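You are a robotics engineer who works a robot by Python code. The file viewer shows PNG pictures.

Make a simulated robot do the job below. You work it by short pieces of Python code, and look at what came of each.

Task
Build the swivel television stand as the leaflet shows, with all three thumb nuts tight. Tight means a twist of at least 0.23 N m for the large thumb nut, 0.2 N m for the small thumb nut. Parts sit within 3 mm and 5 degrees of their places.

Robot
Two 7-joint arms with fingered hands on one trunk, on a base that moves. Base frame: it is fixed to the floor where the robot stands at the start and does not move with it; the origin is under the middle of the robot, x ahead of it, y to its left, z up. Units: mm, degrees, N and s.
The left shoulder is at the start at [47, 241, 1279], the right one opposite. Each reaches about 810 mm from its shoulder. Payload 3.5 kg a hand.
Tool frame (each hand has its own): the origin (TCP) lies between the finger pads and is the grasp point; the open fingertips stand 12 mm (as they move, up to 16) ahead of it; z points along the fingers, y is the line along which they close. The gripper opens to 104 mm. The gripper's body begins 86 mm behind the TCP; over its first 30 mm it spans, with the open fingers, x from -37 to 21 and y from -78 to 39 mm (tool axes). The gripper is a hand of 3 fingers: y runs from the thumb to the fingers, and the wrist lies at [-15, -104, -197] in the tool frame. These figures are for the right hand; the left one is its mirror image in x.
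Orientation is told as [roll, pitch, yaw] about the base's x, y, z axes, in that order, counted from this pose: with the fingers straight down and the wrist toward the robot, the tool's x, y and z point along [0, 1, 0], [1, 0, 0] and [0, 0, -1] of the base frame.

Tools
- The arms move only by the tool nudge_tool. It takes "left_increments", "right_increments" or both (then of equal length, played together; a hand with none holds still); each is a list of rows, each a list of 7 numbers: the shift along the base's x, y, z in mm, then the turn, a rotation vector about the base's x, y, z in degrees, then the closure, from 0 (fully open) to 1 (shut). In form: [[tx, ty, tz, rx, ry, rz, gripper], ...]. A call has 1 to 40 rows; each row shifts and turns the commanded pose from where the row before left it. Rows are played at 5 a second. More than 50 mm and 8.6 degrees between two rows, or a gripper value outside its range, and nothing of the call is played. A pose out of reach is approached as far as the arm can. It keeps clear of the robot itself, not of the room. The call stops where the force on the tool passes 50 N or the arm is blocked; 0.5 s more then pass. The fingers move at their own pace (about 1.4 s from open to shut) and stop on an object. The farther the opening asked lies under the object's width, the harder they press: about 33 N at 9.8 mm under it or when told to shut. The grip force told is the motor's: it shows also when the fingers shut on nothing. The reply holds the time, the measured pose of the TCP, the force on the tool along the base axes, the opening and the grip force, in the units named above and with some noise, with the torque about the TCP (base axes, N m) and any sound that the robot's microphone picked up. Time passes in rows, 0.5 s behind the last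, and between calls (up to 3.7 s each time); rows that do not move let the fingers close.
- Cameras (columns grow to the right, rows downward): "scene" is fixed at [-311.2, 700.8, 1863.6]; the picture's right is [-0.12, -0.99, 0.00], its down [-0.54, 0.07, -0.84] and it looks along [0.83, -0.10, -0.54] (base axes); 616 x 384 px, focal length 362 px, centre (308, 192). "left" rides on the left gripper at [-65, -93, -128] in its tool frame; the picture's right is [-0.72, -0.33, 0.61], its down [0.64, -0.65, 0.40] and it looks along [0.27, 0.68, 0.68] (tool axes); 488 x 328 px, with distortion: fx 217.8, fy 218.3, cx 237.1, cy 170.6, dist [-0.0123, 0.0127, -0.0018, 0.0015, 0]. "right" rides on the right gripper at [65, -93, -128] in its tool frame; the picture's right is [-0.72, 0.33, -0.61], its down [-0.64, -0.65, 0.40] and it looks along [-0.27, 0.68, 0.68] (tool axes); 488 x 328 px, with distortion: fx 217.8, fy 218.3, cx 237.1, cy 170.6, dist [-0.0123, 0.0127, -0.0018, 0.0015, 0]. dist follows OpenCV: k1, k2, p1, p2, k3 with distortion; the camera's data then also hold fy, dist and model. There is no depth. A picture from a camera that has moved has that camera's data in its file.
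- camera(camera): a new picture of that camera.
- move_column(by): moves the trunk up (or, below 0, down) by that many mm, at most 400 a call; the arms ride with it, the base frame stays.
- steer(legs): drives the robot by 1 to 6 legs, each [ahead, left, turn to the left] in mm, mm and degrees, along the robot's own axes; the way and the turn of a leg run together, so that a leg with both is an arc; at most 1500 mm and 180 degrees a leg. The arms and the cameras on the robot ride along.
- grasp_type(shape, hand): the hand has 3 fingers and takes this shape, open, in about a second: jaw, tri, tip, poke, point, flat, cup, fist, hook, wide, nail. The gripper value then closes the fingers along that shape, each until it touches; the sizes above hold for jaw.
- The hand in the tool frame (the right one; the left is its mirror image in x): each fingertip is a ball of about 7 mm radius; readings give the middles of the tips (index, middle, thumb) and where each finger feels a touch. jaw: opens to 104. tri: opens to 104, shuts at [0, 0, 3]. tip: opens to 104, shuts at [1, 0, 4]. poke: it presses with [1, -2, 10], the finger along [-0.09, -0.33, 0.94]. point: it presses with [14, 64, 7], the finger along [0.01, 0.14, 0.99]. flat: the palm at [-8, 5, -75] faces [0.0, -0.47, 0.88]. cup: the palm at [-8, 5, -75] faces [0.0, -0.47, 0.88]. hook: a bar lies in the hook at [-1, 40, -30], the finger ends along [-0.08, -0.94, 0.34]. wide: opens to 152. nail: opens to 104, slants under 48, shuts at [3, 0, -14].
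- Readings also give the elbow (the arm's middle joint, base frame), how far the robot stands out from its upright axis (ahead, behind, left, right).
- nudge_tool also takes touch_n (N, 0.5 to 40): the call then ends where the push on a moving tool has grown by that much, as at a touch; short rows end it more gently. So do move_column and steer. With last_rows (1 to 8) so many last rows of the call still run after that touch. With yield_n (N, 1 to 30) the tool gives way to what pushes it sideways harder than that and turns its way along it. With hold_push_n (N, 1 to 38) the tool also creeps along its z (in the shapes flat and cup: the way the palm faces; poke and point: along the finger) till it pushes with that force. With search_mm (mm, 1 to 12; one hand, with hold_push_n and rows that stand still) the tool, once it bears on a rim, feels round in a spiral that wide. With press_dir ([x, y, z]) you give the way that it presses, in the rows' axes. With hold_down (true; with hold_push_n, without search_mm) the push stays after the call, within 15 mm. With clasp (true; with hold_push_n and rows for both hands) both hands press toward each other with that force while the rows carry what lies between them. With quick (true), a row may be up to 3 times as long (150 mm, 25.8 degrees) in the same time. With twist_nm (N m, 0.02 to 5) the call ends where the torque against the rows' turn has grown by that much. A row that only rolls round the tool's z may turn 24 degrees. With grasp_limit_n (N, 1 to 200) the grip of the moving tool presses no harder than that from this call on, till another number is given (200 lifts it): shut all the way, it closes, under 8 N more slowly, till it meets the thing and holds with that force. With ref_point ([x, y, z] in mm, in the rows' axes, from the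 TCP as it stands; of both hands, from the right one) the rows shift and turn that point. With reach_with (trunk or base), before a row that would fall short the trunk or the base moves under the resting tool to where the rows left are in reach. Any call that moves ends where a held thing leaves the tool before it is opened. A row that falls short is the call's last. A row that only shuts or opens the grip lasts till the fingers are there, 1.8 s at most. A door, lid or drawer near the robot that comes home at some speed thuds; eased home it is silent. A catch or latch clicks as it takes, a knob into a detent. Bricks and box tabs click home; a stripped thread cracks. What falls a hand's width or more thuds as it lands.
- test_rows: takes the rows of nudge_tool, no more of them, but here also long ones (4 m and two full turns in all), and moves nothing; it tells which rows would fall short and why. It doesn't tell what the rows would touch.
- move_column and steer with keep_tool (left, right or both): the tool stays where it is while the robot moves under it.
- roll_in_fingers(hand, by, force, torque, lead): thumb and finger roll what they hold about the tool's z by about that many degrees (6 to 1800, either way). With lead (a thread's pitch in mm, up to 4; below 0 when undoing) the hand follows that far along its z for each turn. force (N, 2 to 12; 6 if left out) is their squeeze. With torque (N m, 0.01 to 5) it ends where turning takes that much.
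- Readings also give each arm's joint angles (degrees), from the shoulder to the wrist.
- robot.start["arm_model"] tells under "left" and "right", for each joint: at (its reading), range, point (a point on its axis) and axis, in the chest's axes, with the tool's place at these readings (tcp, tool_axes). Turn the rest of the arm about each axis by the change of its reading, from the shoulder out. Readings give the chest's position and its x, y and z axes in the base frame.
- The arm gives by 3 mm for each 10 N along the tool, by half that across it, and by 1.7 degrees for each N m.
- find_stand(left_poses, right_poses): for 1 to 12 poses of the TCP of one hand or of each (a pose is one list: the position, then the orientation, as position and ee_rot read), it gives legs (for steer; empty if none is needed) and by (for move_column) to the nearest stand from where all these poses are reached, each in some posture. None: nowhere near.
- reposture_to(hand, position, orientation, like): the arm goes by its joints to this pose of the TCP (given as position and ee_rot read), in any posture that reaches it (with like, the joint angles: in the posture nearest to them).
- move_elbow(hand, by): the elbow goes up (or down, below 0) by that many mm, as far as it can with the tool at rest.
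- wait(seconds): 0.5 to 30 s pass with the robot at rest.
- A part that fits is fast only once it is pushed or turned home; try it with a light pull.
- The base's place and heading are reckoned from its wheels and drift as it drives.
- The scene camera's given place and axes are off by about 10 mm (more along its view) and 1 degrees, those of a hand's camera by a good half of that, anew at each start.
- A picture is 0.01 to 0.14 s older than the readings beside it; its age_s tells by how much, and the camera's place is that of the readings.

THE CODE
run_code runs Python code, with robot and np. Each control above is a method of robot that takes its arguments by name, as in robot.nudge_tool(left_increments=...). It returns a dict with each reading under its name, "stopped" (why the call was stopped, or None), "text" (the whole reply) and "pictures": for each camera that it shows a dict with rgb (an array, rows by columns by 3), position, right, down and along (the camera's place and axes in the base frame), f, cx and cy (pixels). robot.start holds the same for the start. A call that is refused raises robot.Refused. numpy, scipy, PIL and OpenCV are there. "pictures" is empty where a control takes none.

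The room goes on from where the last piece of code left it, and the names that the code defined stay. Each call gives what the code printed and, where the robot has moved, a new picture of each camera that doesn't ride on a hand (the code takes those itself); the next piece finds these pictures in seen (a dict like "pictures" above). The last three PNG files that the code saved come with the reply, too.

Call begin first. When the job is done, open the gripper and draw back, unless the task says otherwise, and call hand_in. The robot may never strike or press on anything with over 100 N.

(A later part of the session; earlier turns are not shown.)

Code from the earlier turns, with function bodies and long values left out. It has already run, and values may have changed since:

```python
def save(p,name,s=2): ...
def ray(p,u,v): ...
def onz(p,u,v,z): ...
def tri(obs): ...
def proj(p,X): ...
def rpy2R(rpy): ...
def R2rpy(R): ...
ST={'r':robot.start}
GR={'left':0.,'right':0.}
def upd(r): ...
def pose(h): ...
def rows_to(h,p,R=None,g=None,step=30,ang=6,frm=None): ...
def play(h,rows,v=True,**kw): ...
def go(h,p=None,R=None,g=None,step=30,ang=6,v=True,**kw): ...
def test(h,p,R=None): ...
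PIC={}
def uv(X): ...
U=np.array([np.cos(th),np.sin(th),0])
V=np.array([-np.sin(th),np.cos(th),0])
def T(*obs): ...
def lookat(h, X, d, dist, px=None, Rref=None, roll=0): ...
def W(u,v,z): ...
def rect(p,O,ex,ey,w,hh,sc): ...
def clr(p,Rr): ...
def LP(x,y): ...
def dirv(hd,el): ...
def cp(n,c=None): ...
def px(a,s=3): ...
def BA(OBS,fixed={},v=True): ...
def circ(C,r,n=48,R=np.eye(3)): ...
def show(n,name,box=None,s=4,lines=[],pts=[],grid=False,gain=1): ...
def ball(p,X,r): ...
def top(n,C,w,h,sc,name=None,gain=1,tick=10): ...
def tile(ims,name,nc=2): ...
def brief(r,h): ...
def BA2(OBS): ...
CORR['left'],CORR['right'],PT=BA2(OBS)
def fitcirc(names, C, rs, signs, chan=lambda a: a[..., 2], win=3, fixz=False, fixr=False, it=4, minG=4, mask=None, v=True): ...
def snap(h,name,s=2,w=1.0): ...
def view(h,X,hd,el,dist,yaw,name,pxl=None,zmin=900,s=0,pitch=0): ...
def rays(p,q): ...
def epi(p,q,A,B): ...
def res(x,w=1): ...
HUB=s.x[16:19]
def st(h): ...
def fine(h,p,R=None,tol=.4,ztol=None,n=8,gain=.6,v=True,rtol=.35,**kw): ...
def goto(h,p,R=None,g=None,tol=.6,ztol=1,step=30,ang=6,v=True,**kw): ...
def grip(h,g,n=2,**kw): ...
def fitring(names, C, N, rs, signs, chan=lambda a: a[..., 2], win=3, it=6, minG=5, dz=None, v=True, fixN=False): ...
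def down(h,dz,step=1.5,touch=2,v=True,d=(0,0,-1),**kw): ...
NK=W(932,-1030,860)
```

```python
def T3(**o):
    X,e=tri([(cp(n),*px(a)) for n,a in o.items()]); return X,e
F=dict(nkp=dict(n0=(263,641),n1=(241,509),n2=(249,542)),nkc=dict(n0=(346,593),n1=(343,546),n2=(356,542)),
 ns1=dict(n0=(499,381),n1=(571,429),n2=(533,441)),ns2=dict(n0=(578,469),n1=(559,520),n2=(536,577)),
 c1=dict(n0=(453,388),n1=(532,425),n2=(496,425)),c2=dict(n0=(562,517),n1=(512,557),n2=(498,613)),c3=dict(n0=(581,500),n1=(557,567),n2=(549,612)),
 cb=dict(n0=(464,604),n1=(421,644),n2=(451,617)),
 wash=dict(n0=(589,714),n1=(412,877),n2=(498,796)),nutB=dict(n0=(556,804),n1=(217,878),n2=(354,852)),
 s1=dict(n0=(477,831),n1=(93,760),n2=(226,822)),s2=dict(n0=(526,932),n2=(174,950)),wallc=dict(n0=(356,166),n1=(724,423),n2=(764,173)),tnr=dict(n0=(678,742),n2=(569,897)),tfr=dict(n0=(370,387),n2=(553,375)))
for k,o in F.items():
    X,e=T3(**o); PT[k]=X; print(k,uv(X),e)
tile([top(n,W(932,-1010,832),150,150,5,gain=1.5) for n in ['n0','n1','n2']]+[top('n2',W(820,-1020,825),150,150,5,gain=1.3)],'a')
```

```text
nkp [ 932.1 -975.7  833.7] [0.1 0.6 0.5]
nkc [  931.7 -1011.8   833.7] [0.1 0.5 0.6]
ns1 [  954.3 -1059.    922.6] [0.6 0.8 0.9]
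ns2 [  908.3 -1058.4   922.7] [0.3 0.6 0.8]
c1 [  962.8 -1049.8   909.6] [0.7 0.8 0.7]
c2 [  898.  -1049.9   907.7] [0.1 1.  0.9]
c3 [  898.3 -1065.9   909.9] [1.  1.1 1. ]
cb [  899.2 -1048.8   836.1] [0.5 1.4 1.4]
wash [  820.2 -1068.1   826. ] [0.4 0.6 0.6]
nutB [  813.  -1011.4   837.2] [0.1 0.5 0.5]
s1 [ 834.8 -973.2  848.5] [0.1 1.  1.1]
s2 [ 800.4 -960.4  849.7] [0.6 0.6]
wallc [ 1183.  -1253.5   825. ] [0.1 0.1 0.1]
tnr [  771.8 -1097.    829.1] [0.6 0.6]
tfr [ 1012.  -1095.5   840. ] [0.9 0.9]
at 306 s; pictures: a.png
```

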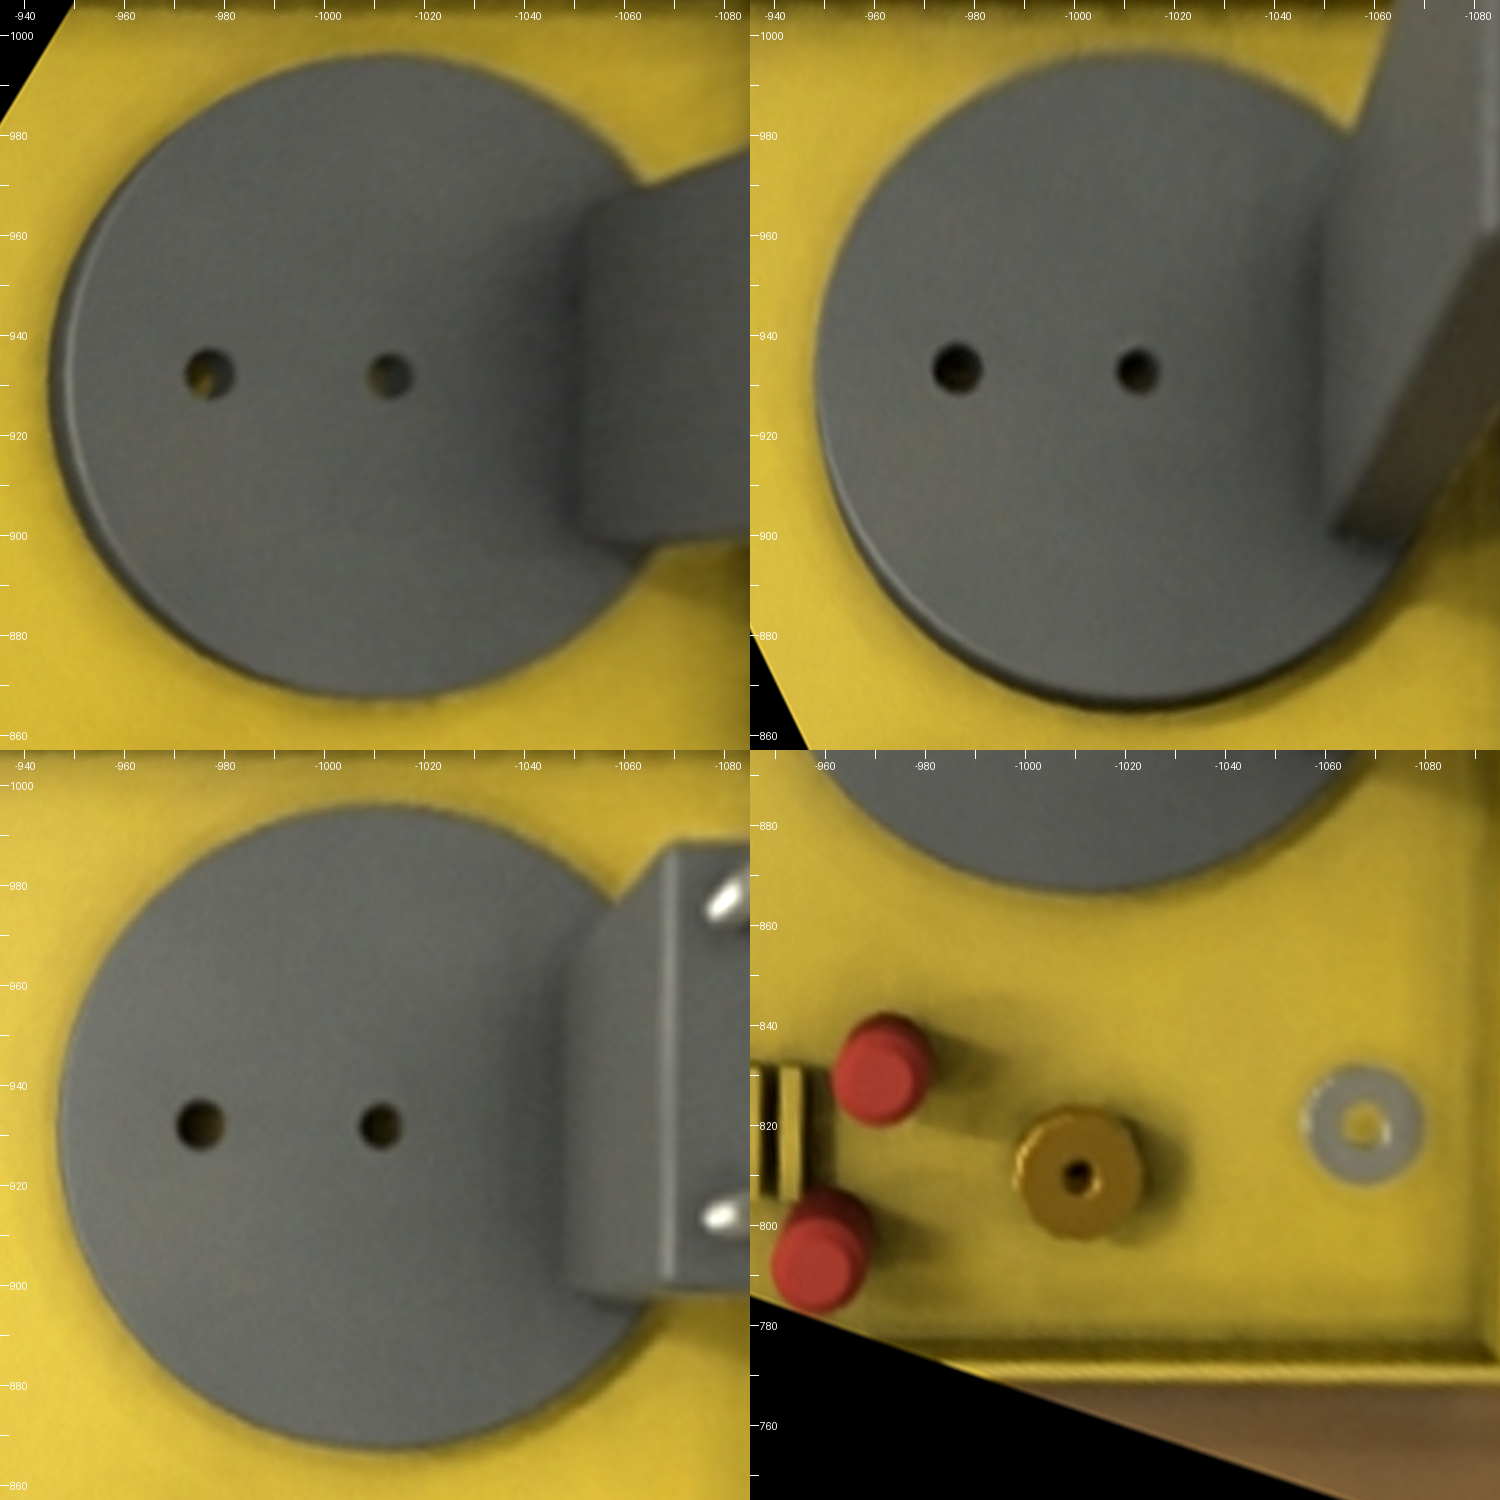

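```python
go('right',W(880,-960,1020),rpy2R([0,0,-25]),v=False)
r=upd(robot.move_column(by=-80,keep_tool='both')); brief(r,'right'); brief(r,'left'); print(r['chest position'],r['chest axes'],uv(np.array(r['chest position'])))
test('right',W(931,-1058,890),rpy2R([0,0,-55]))
```

```text
right t 309.9 uvz [ 879.2 -961.2 1016.9] rot [0.0, -0.1, -25.2] F [0.6, -0.3, 0.2] T [-0.01, -0.01, 0.01] w 27.1 gf 0.1 stop None
left t 309.9 uvz [ 850.5 -382.2  979. ] rot [-6.2, -15.1, -25.0] F [0.2, 0.6, -0.6] T [0.0, 0.01, 0.0] w 103.5 gf 0.1 stop None
[615.3, -30.6, 1203.2] [[0.8433, 0.5215, -0.1301], [-0.5259, 0.8505, 0.0], [0.1107, 0.0684, 0.9915]] [ 486.5 -378.  1203.2]
every row is in reach
right fingertips at the last pose, as now bent (base frame): [[1386.0, -344.0, 887.0], [1372.0, -354.0, 887.0], [1358.0, -316.0, 889.0]]
at 310 s; pictures: scene
```

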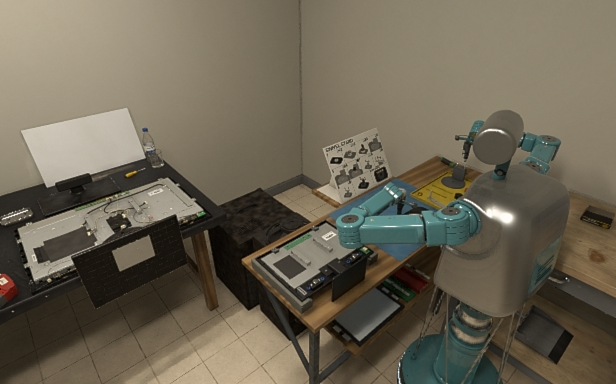

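```python
Rg=rpy2R([0,0,-55.5]); Pg=W(931,-1058,894)+Rg@[1.5,0,0]
goto('right',Pg+[0,0,60],Rg,g=.57,tol=1.5,ztol=2)
go('right',Pg,Rg,step=5,touch_n=3); fine('right',Pg,Rg,tol=.8,ztol=1.5)
p=snap('right','p0',3)
tp,tR=pose('right')
show('p0','a',(110,150,330,328),6,lines=[circ(PT['nkc'],4.5),circ(PT['nkp'],5),circ(PT['nkc'],64)],gain=1.4);
```

```text
right t 311.7 uvz [  932.9 -1056.9   954.6] rot [0.0, 0.2, -55.6] F [-0.5, -0.3, -0.6] T [-0.03, 0.04, -0.03] w 46.1 gf 0.1 stop None
   > right joints allow a turn about the tool's z of: [20.0, -100.0]
   fine 0 err [0.4 1.1 0.6]
right t 314.6 uvz [  931.8 -1057.3   893.4] rot [0.0, 0.2, -55.6] F [-1.2, -0.4, -1.1] T [-0.01, -0.02, 0.0] w 46.1 gf 0.0 stop None
   > right joints allow a turn about the tool's z of: [20.0, -60.0]
right t 318.1 uvz [  932.6 -1057.7   894.7] rot [0.0, 0.1, -55.5] F [-0.1, 1.3, 0.0] T [-0.01, -0.03, -0.01] w 46.1 gf 0.0 stop None
   > right joints allow a turn about the tool's z of: [20.0, -60.0]
   fine 7 err [0.1 0.3 0.7]
at 319 s; pictures: scene, p0.png, a.png
```

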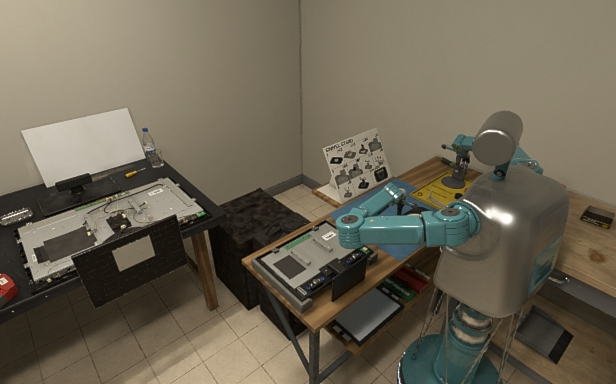

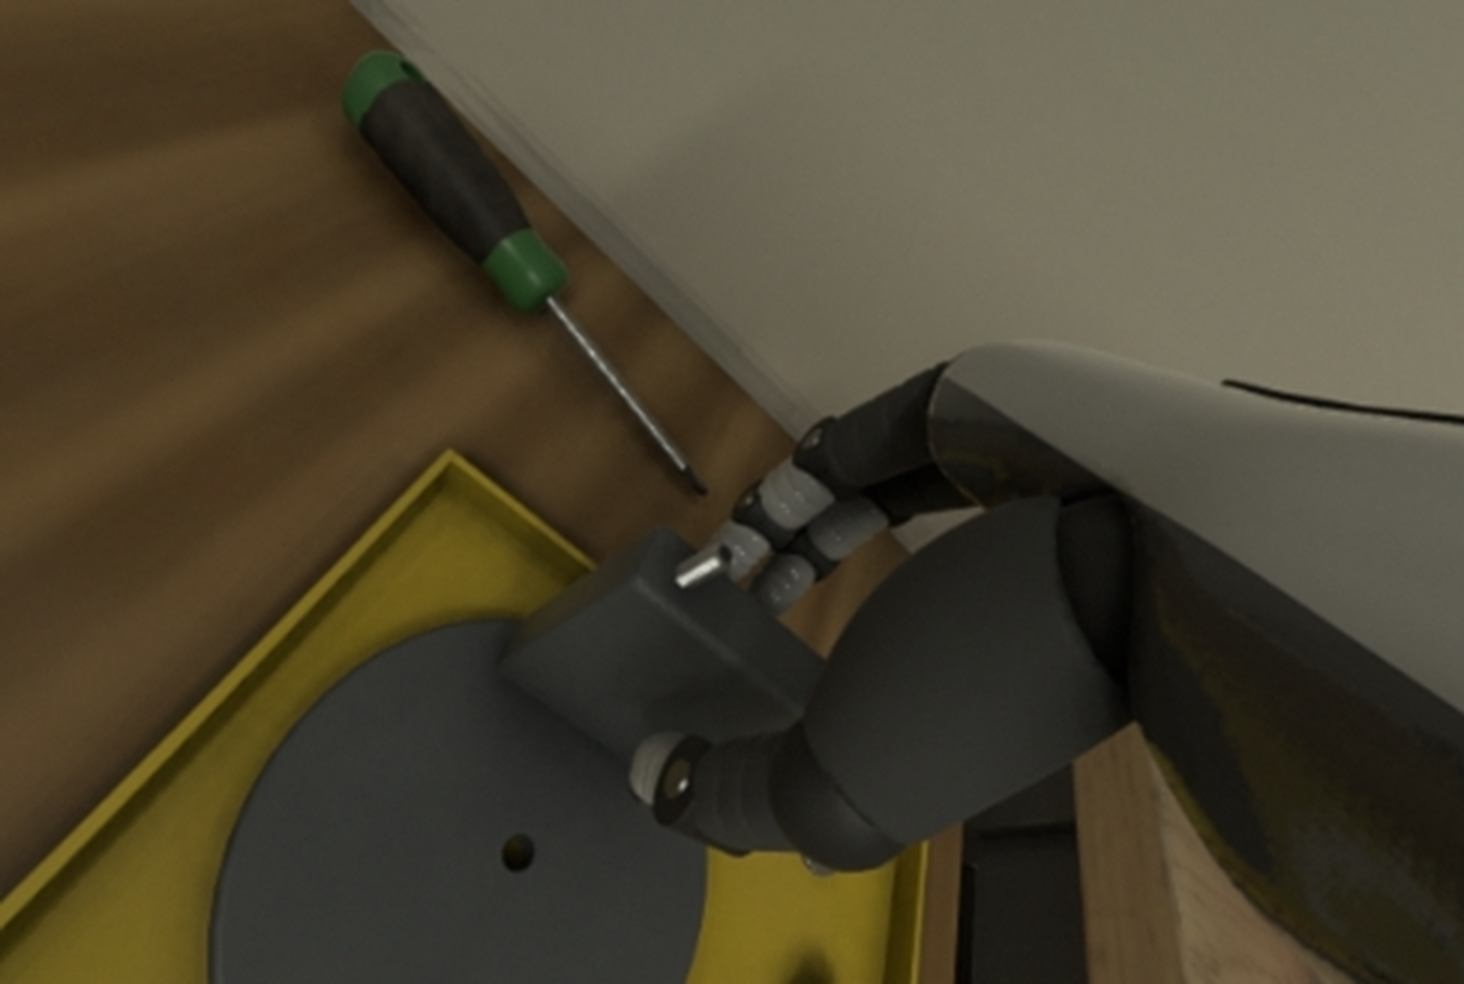

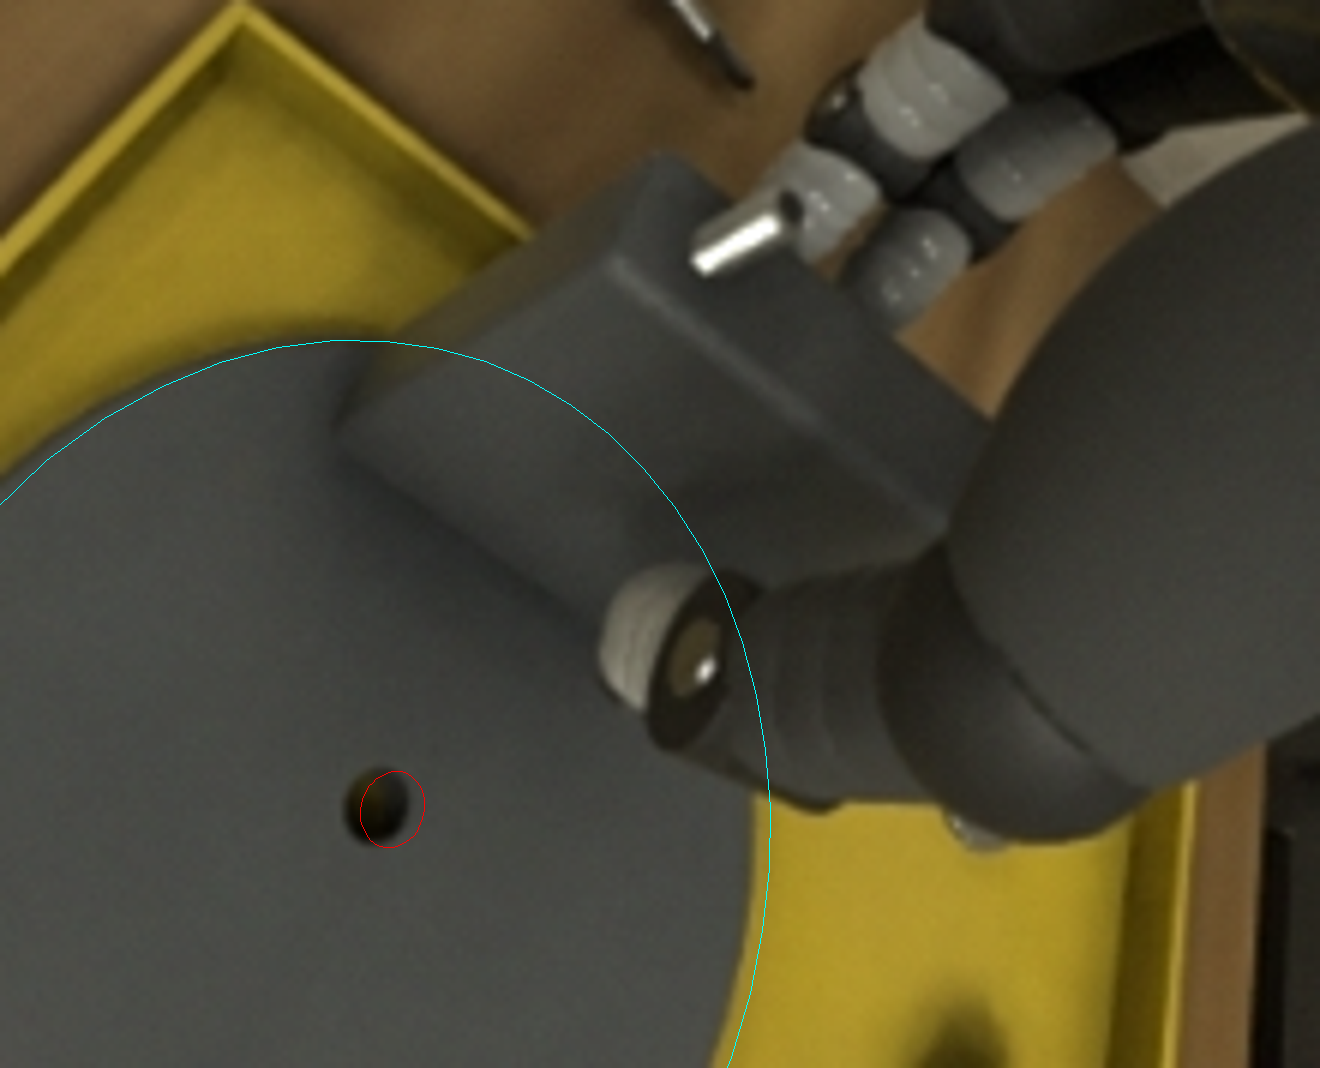

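```python
r=play('right',[[0,0,0,0,0,0,g] for g in (.65,.7,.75,.8,.83,.86,.9,1,1,1,1)],grasp_limit_n=25); print(r['right_fingertips'])
snap('right','p1',0)
r=go('right',pose('right')[0]+[0,0,14],step=2.5)
snap('right','p2',0); brief(ST['r'],'right')
tile([show(n,None,(60,150,300,328),3,gain=1.4) for n in ('p0','p1','p2')],'a')
```

```text
right t 322.7 uvz [  932.8 -1057.9   894.9] rot [0.0, 0.2, -55.5] F [1.3, -0.1, 0.6] T [-0.01, -0.03, 0.03] w 18.2 gf 25.0 stop None
   > left_mean force: [0.09, 0.05, 0.05]
   > right_mean force: [0.14, 0.0, 0.2]
   > right_touch: [[5.9, 11.4, 1.9], [-11.2, 11.9, 2.9], [-0.3, -9.0, 2.8]]
   > right joints allow a turn about the tool's z of: [20.0, -60.0]
[[5.0, 14.8, 2.9], [-11.0, 16.3, 2.9], [0.0, -13.7, 1.9]]
right t 325.2 uvz [  933.4 -1057.    906.7] rot [0.0, 0.2, -55.5] F [-0.1, 0.2, -2.1] T [-0.04, -0.01, 0.03] w 18.0 gf 24.6 stop None
   > right_touch: [[4.5, 10.9, 3.9], [-10.9, 10.8, 2.9], [-0.7, -9.2, 2.8]]
   > right joints allow a turn about the tool's z of: [20.0, -90.0]
right t 326.2 uvz [  933.2 -1057.5   906.8] rot [0.0, 0.2, -55.7] F [0.1, 0.6, -2.4] T [0.01, -0.02, 0.04] w 18.0 gf 25.6 stop None
   > left_mean force: [-0.14, 0.07, -0.19]
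   > right_mean force: [-0.04, -0.09, -2.48]
   > right_touch: [[5.6, 10.2, 4.6], [-10.7, 11.0, 2.4], [-0.2, -9.1, 2.5]]
at 326 s; pictures: scene, a.png
```

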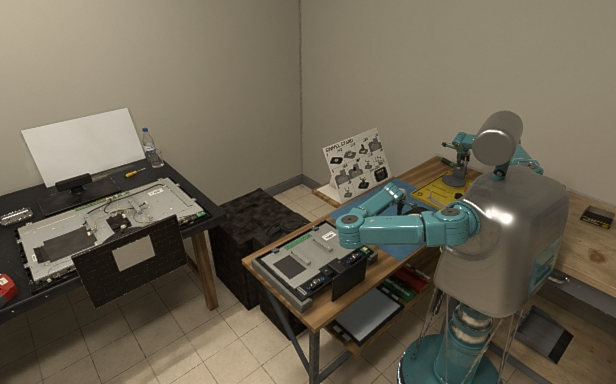

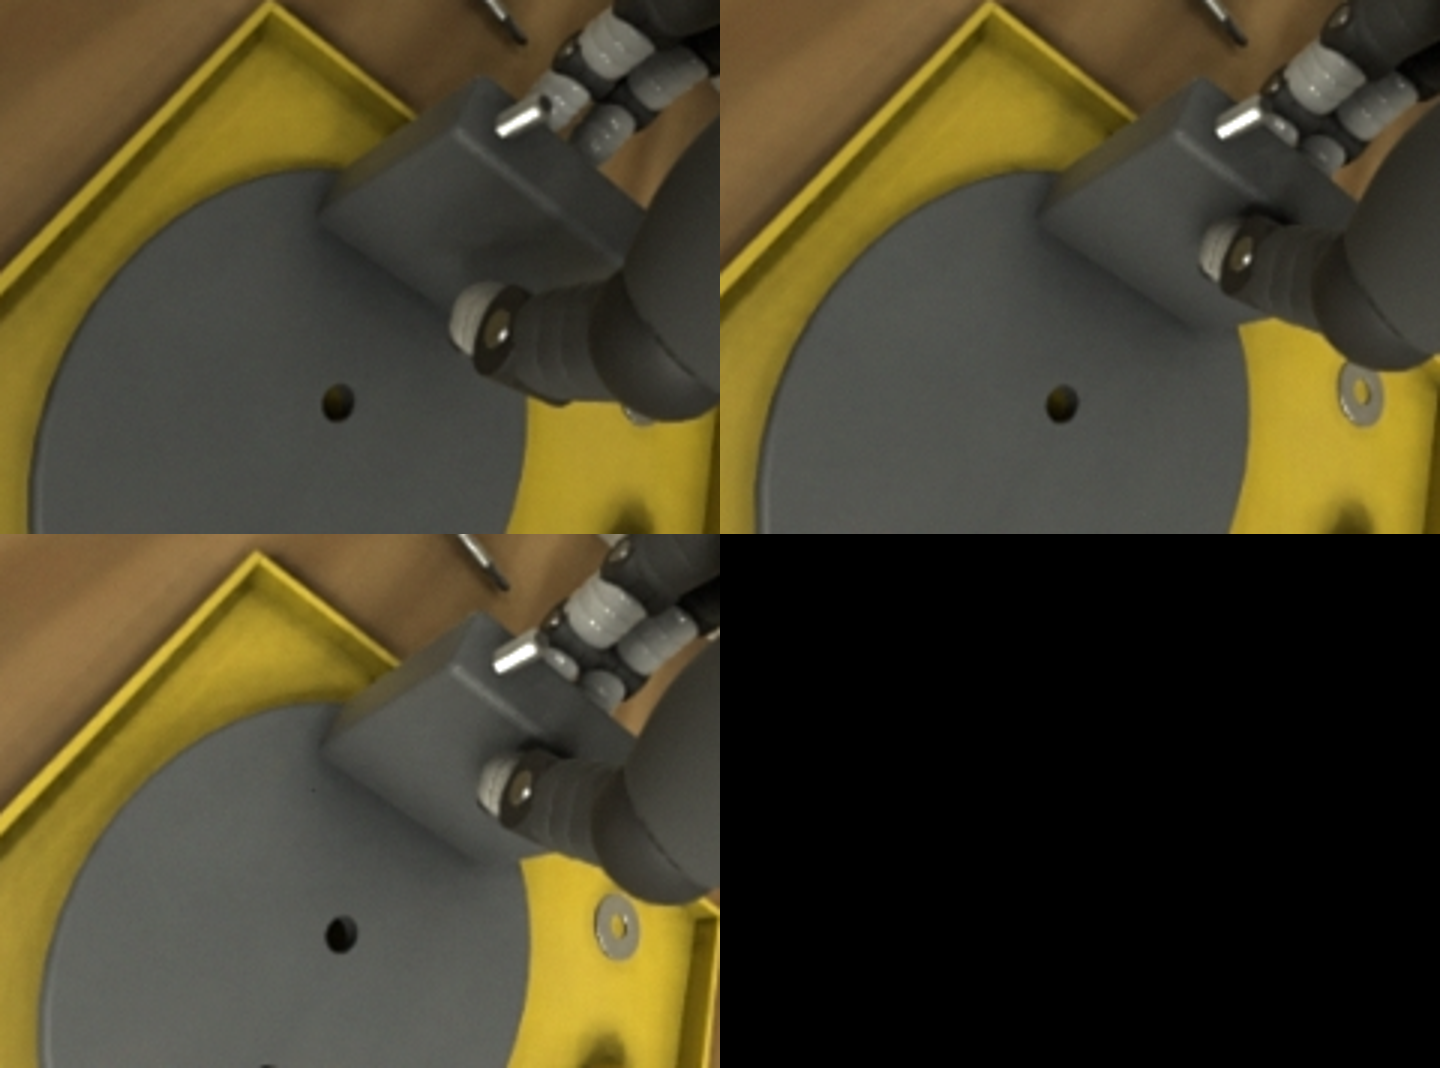

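```python
r=go('right',pose('right')[0]+[0,0,60],step=10,v=False); print(r['stopped'])
Rp=rpy2R([0,0,31.5]); Pp=HUB+Rp@[1.5,46.5,0]; Pp[2]=966
test('right',Pp,Rp)
if not r['stopped']:
    r=go('right',Pp,Rp,step=14,ang=3); print(r['right_joint angles'])
    snap('right','p3',3)
```

```text
None
every row is in reach
right fingertips at the last pose, as now bent (base frame): [[1048.0, 86.0, 963.0], [1059.0, 72.0, 963.0], [1027.0, 65.0, 963.0]]
right t 335.9 uvz [ 893.1 -537.7  965. ] rot [0.0, -0.3, 31.7] F [1.1, 0.7, -2.4] T [0.04, -0.07, 0.01] w 17.0 gf 24.9 stop None
   > right_touch: [[4.6, 11.0, 2.7], [-11.0, 10.5, 3.7], [0.2, -9.5, 2.0]]
   > right joints allow a turn about the tool's z of: [120.0, -240.0]
[100.9, 42.5, -101.3, 128.6, 48.4, -80.9, 92.2]
at 337 s; pictures: scene, p3.png
```

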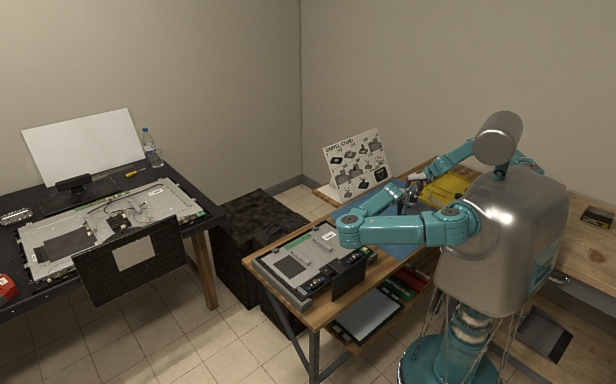

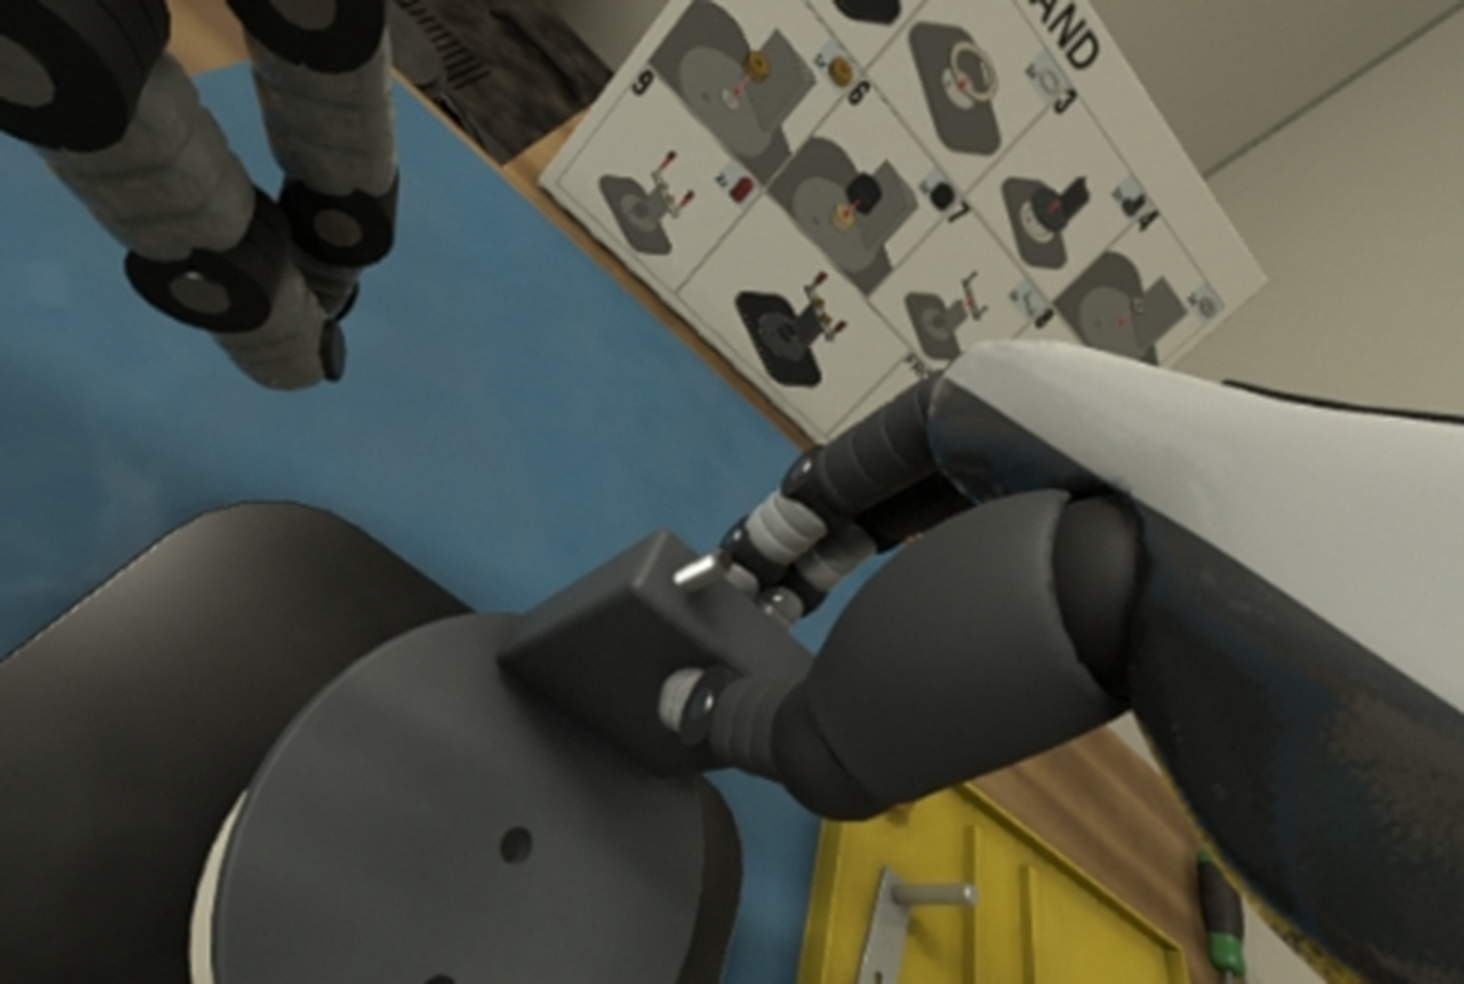

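```python
go('left',W(850,-330,960),v=False)
upd(robot.grasp_type(shape='fist',hand='left')); GR['left']=0
view('left',HUB+[0,0,30],-45,33,290,-35,'q0',zmin=865,s=3,pxl=(320,160))
print(uv(pose('left')[0]),ST['r']['left_ee_rot'],ST['r']['left_fingertips'])
snap('right','p3',0)
```

```text
[ 891.6 -408.7  936.6] [-5.7, -22.9, -37.0] [[-5.0, -6.2, -56.8], [9.7, -7.2, -56.8], [-19.6, 17.7, -19.3]]
at 343 s; pictures: scene, q0.png
```

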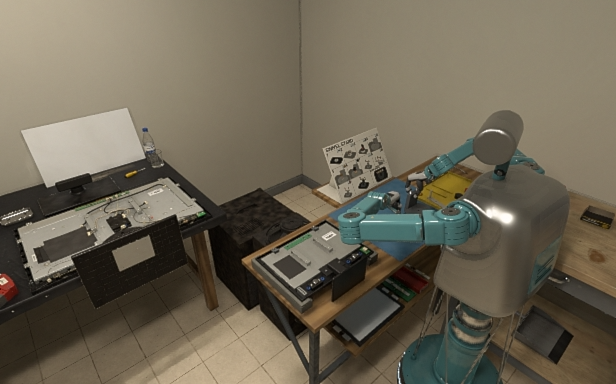

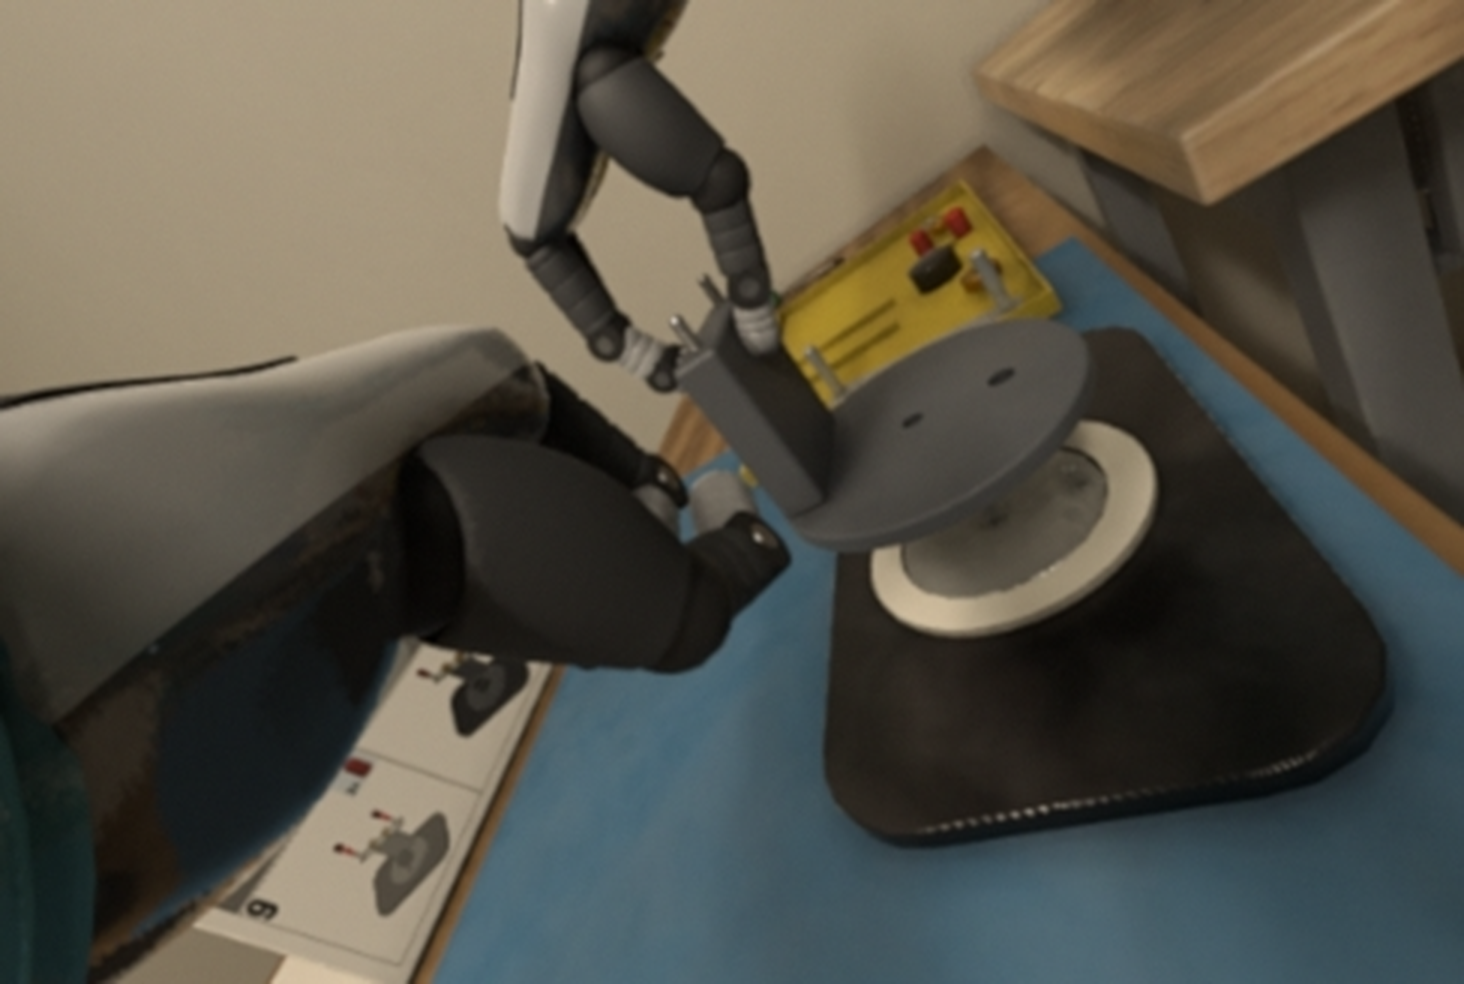

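```python
goto('right',Pp-V*92+[0,0,-30]+U*20,Rp,step=10,tol=2,ztol=2)
snap('right','p4',3); snap('left','q1',0,0); tp,tR=pose('right')
x=fitcirc(['p4'],HUB+[0,0,2],[60.1,44.5],[-1,1],fixz=True); x=fitcirc(['p4'],HUB+[0,0,2],[60.1,44.5],[-1,1],fixr=True)
x=fitcirc(['q1'],HUB+[0,0,2],[60.1,44.5],[-1,1],fixz=True); x=fitcirc(['q1'],HUB+[0,0,2],[60.1,44.5],[-1,1],fixr=True)
show('p4','a',(0,140,220,328),6,gain=1.3);
```

```text
right t 345.6 uvz [ 912.5 -627.8  936.6] rot [0.0, -0.3, 31.6] F [0.2, 0.6, -3.0] T [0.04, -0.06, -0.02] w 17.1 gf 25.1 stop None
   > right_touch: [[4.8, 10.6, 2.3], [-10.6, 11.5, 3.1], [-0.3, -9.1, 1.8]]
   > right joints allow a turn about the tool's z of: [110.0, -220.0]
   fine 0 err [ 0.4 -0.1  0.6]
circle [ 844.1 -532.3  840.5] r [60.1 44.8] n 41 med 0.1
circle [ 844.1 -532.5  841. ] r [60.1 44.5] n 42 med 0.2
circle [ 845.7 -536.5  840.5] r [61.1 45.1] n 133 med 0.21
circle [ 845.  -532.7  843.4] r [60.1 44.5] n 134 med 0.2
at 347 s; pictures: scene, p4.png, a.png
```

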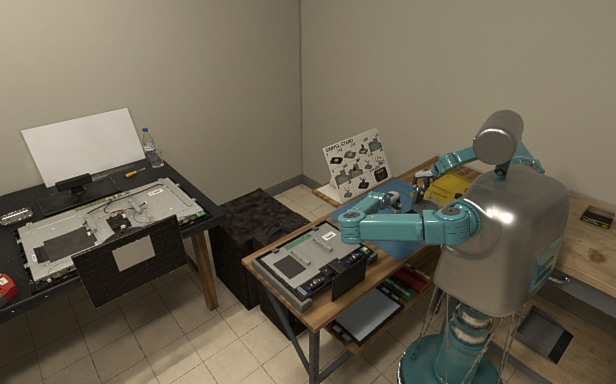

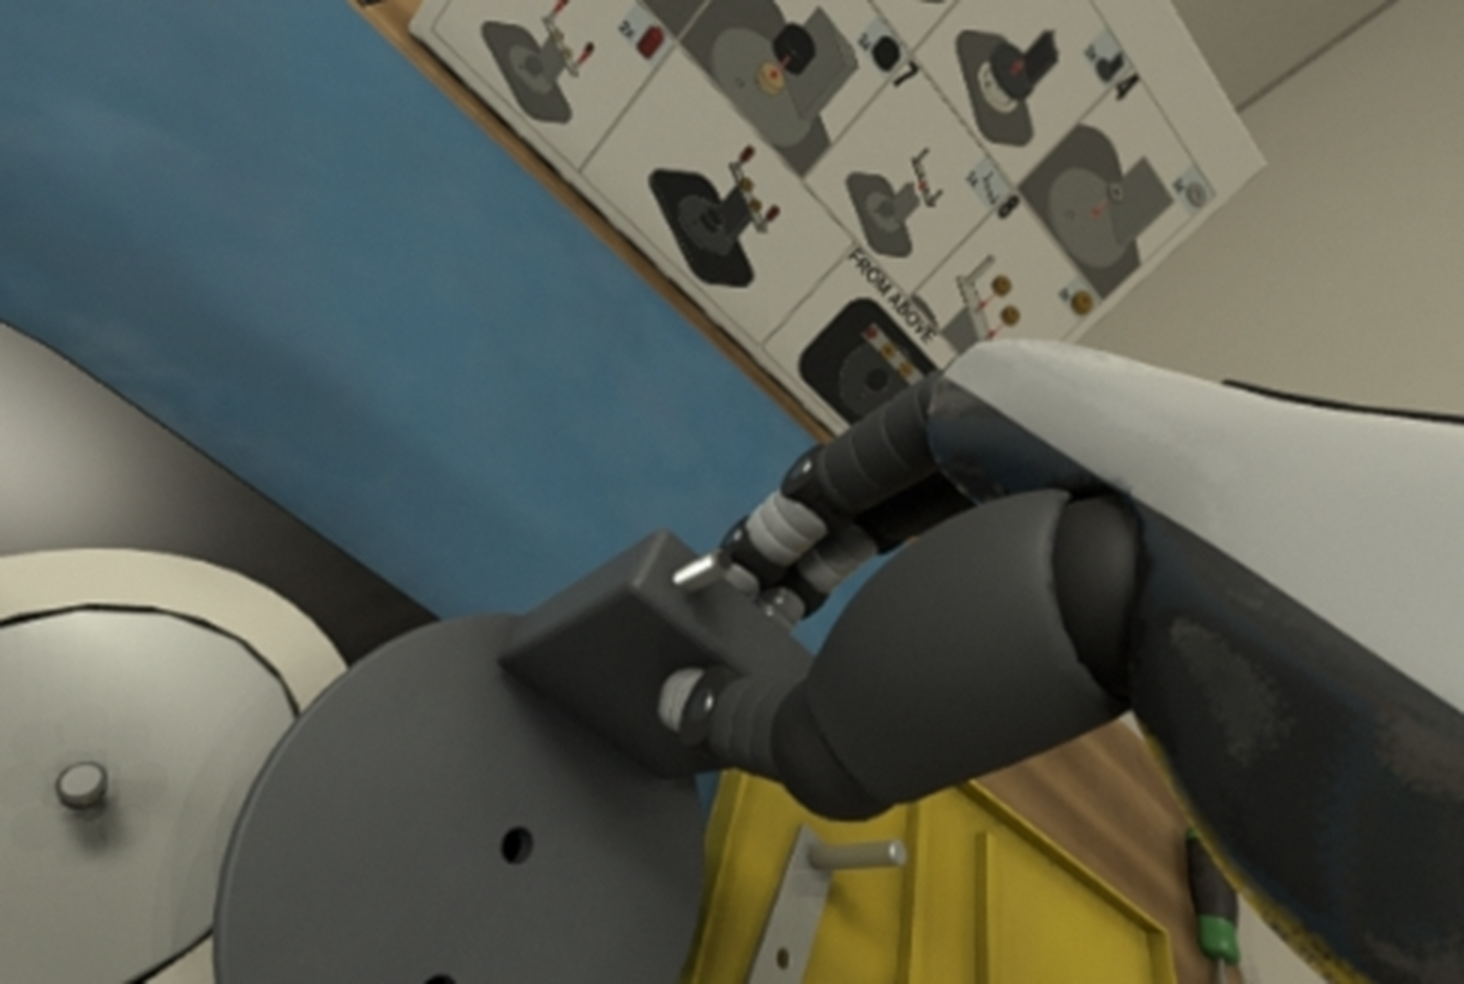

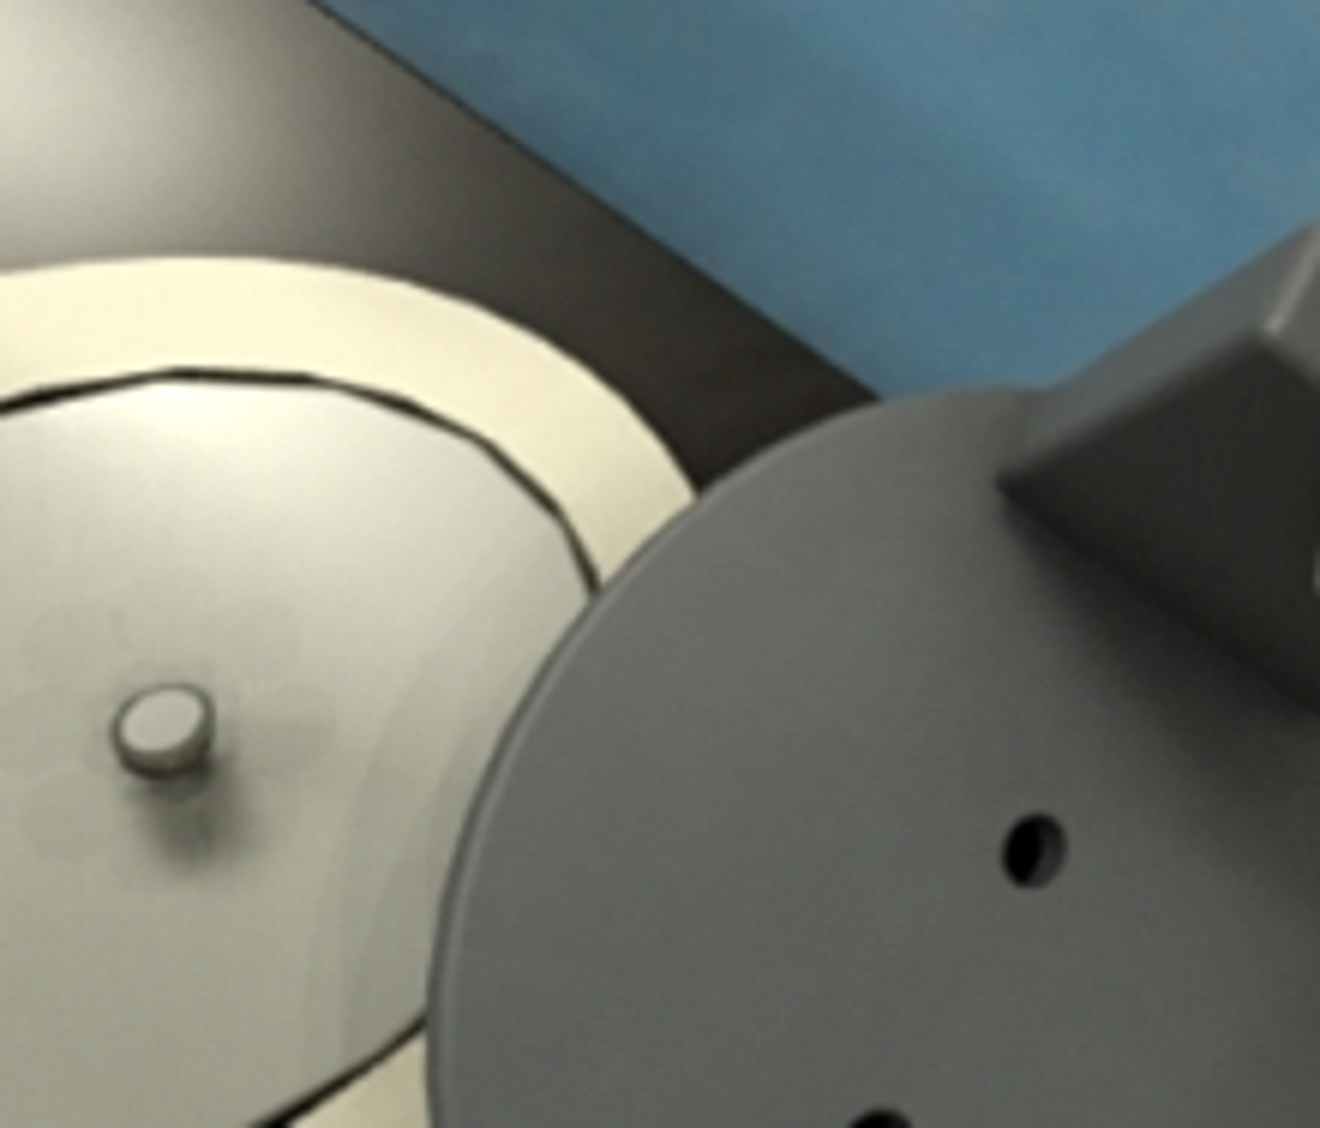

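```python
def cpx(box,s,a): return (box[0]+(a[0]+.5)/s-.5, box[1]+(a[1]+.5)/s-.5)
p=cp('p4'); B=(0,140)
for z in (856,858): print('stud',uv(onz(p,*cpx(B,6,(165,720)),z)))
for dz in (60,62,64):
    H=onz(p,*cpx(B,6,(1034,851)),tp[2]-dz); H2=onz(p,*cpx(B,6,(876,1155)),tp[2]-dz); print(dz,uv(H),tR.T@(H-tp),uv(H2-H),np.linalg.norm(H2-H))
# left view q0 + right p3 (same time)
X,e=T3(q0=(912,420),p3=(516,845)); X2,e2=T3(q0=(1001,377),p3=(438,998)); t3,R3=PIC['p3']['tcp']; print(R3.T@(X-t3),e,R3.T@(X2-t3),e2)
H=onz(p,*cpx(B,6,(1034,851)),tp[2]-62)
show('p4','a',(40,140,260,328),6,gain=1.3,lines=[circ(H,64),circ(H,4.5),circ(H-tR@[0,36,0],5)])
show('q1','b',(200,60,420,240),6,gain=1.3,lines=[circ(H,64),circ(H,4.5),circ(H-tR@[0,36,0],5)]);
```

```text
stud [ 844.6 -532.4  856. ]
stud [ 844.5 -532.6  858. ]
60 [ 866.6 -622.2  876.6] [  2.7 -46.5  59.8] [-34.3   2.5   0. ] 34.42799030647769
62 [ 867.  -623.   874.6] [  2.  -46.   61.8] [-34.7   2.5   0. ] 34.806225777287196
64 [ 867.4 -623.8  872.6] [  1.3 -45.5  63.8] [-35.1   2.5   0. ] 35.1844612480967
[  0.9 -45.   63. ] [0.5 0.5] [  0.3 -80.4  65. ] [0.4 0.4]
at 347 s; pictures: a.png, b.png
```

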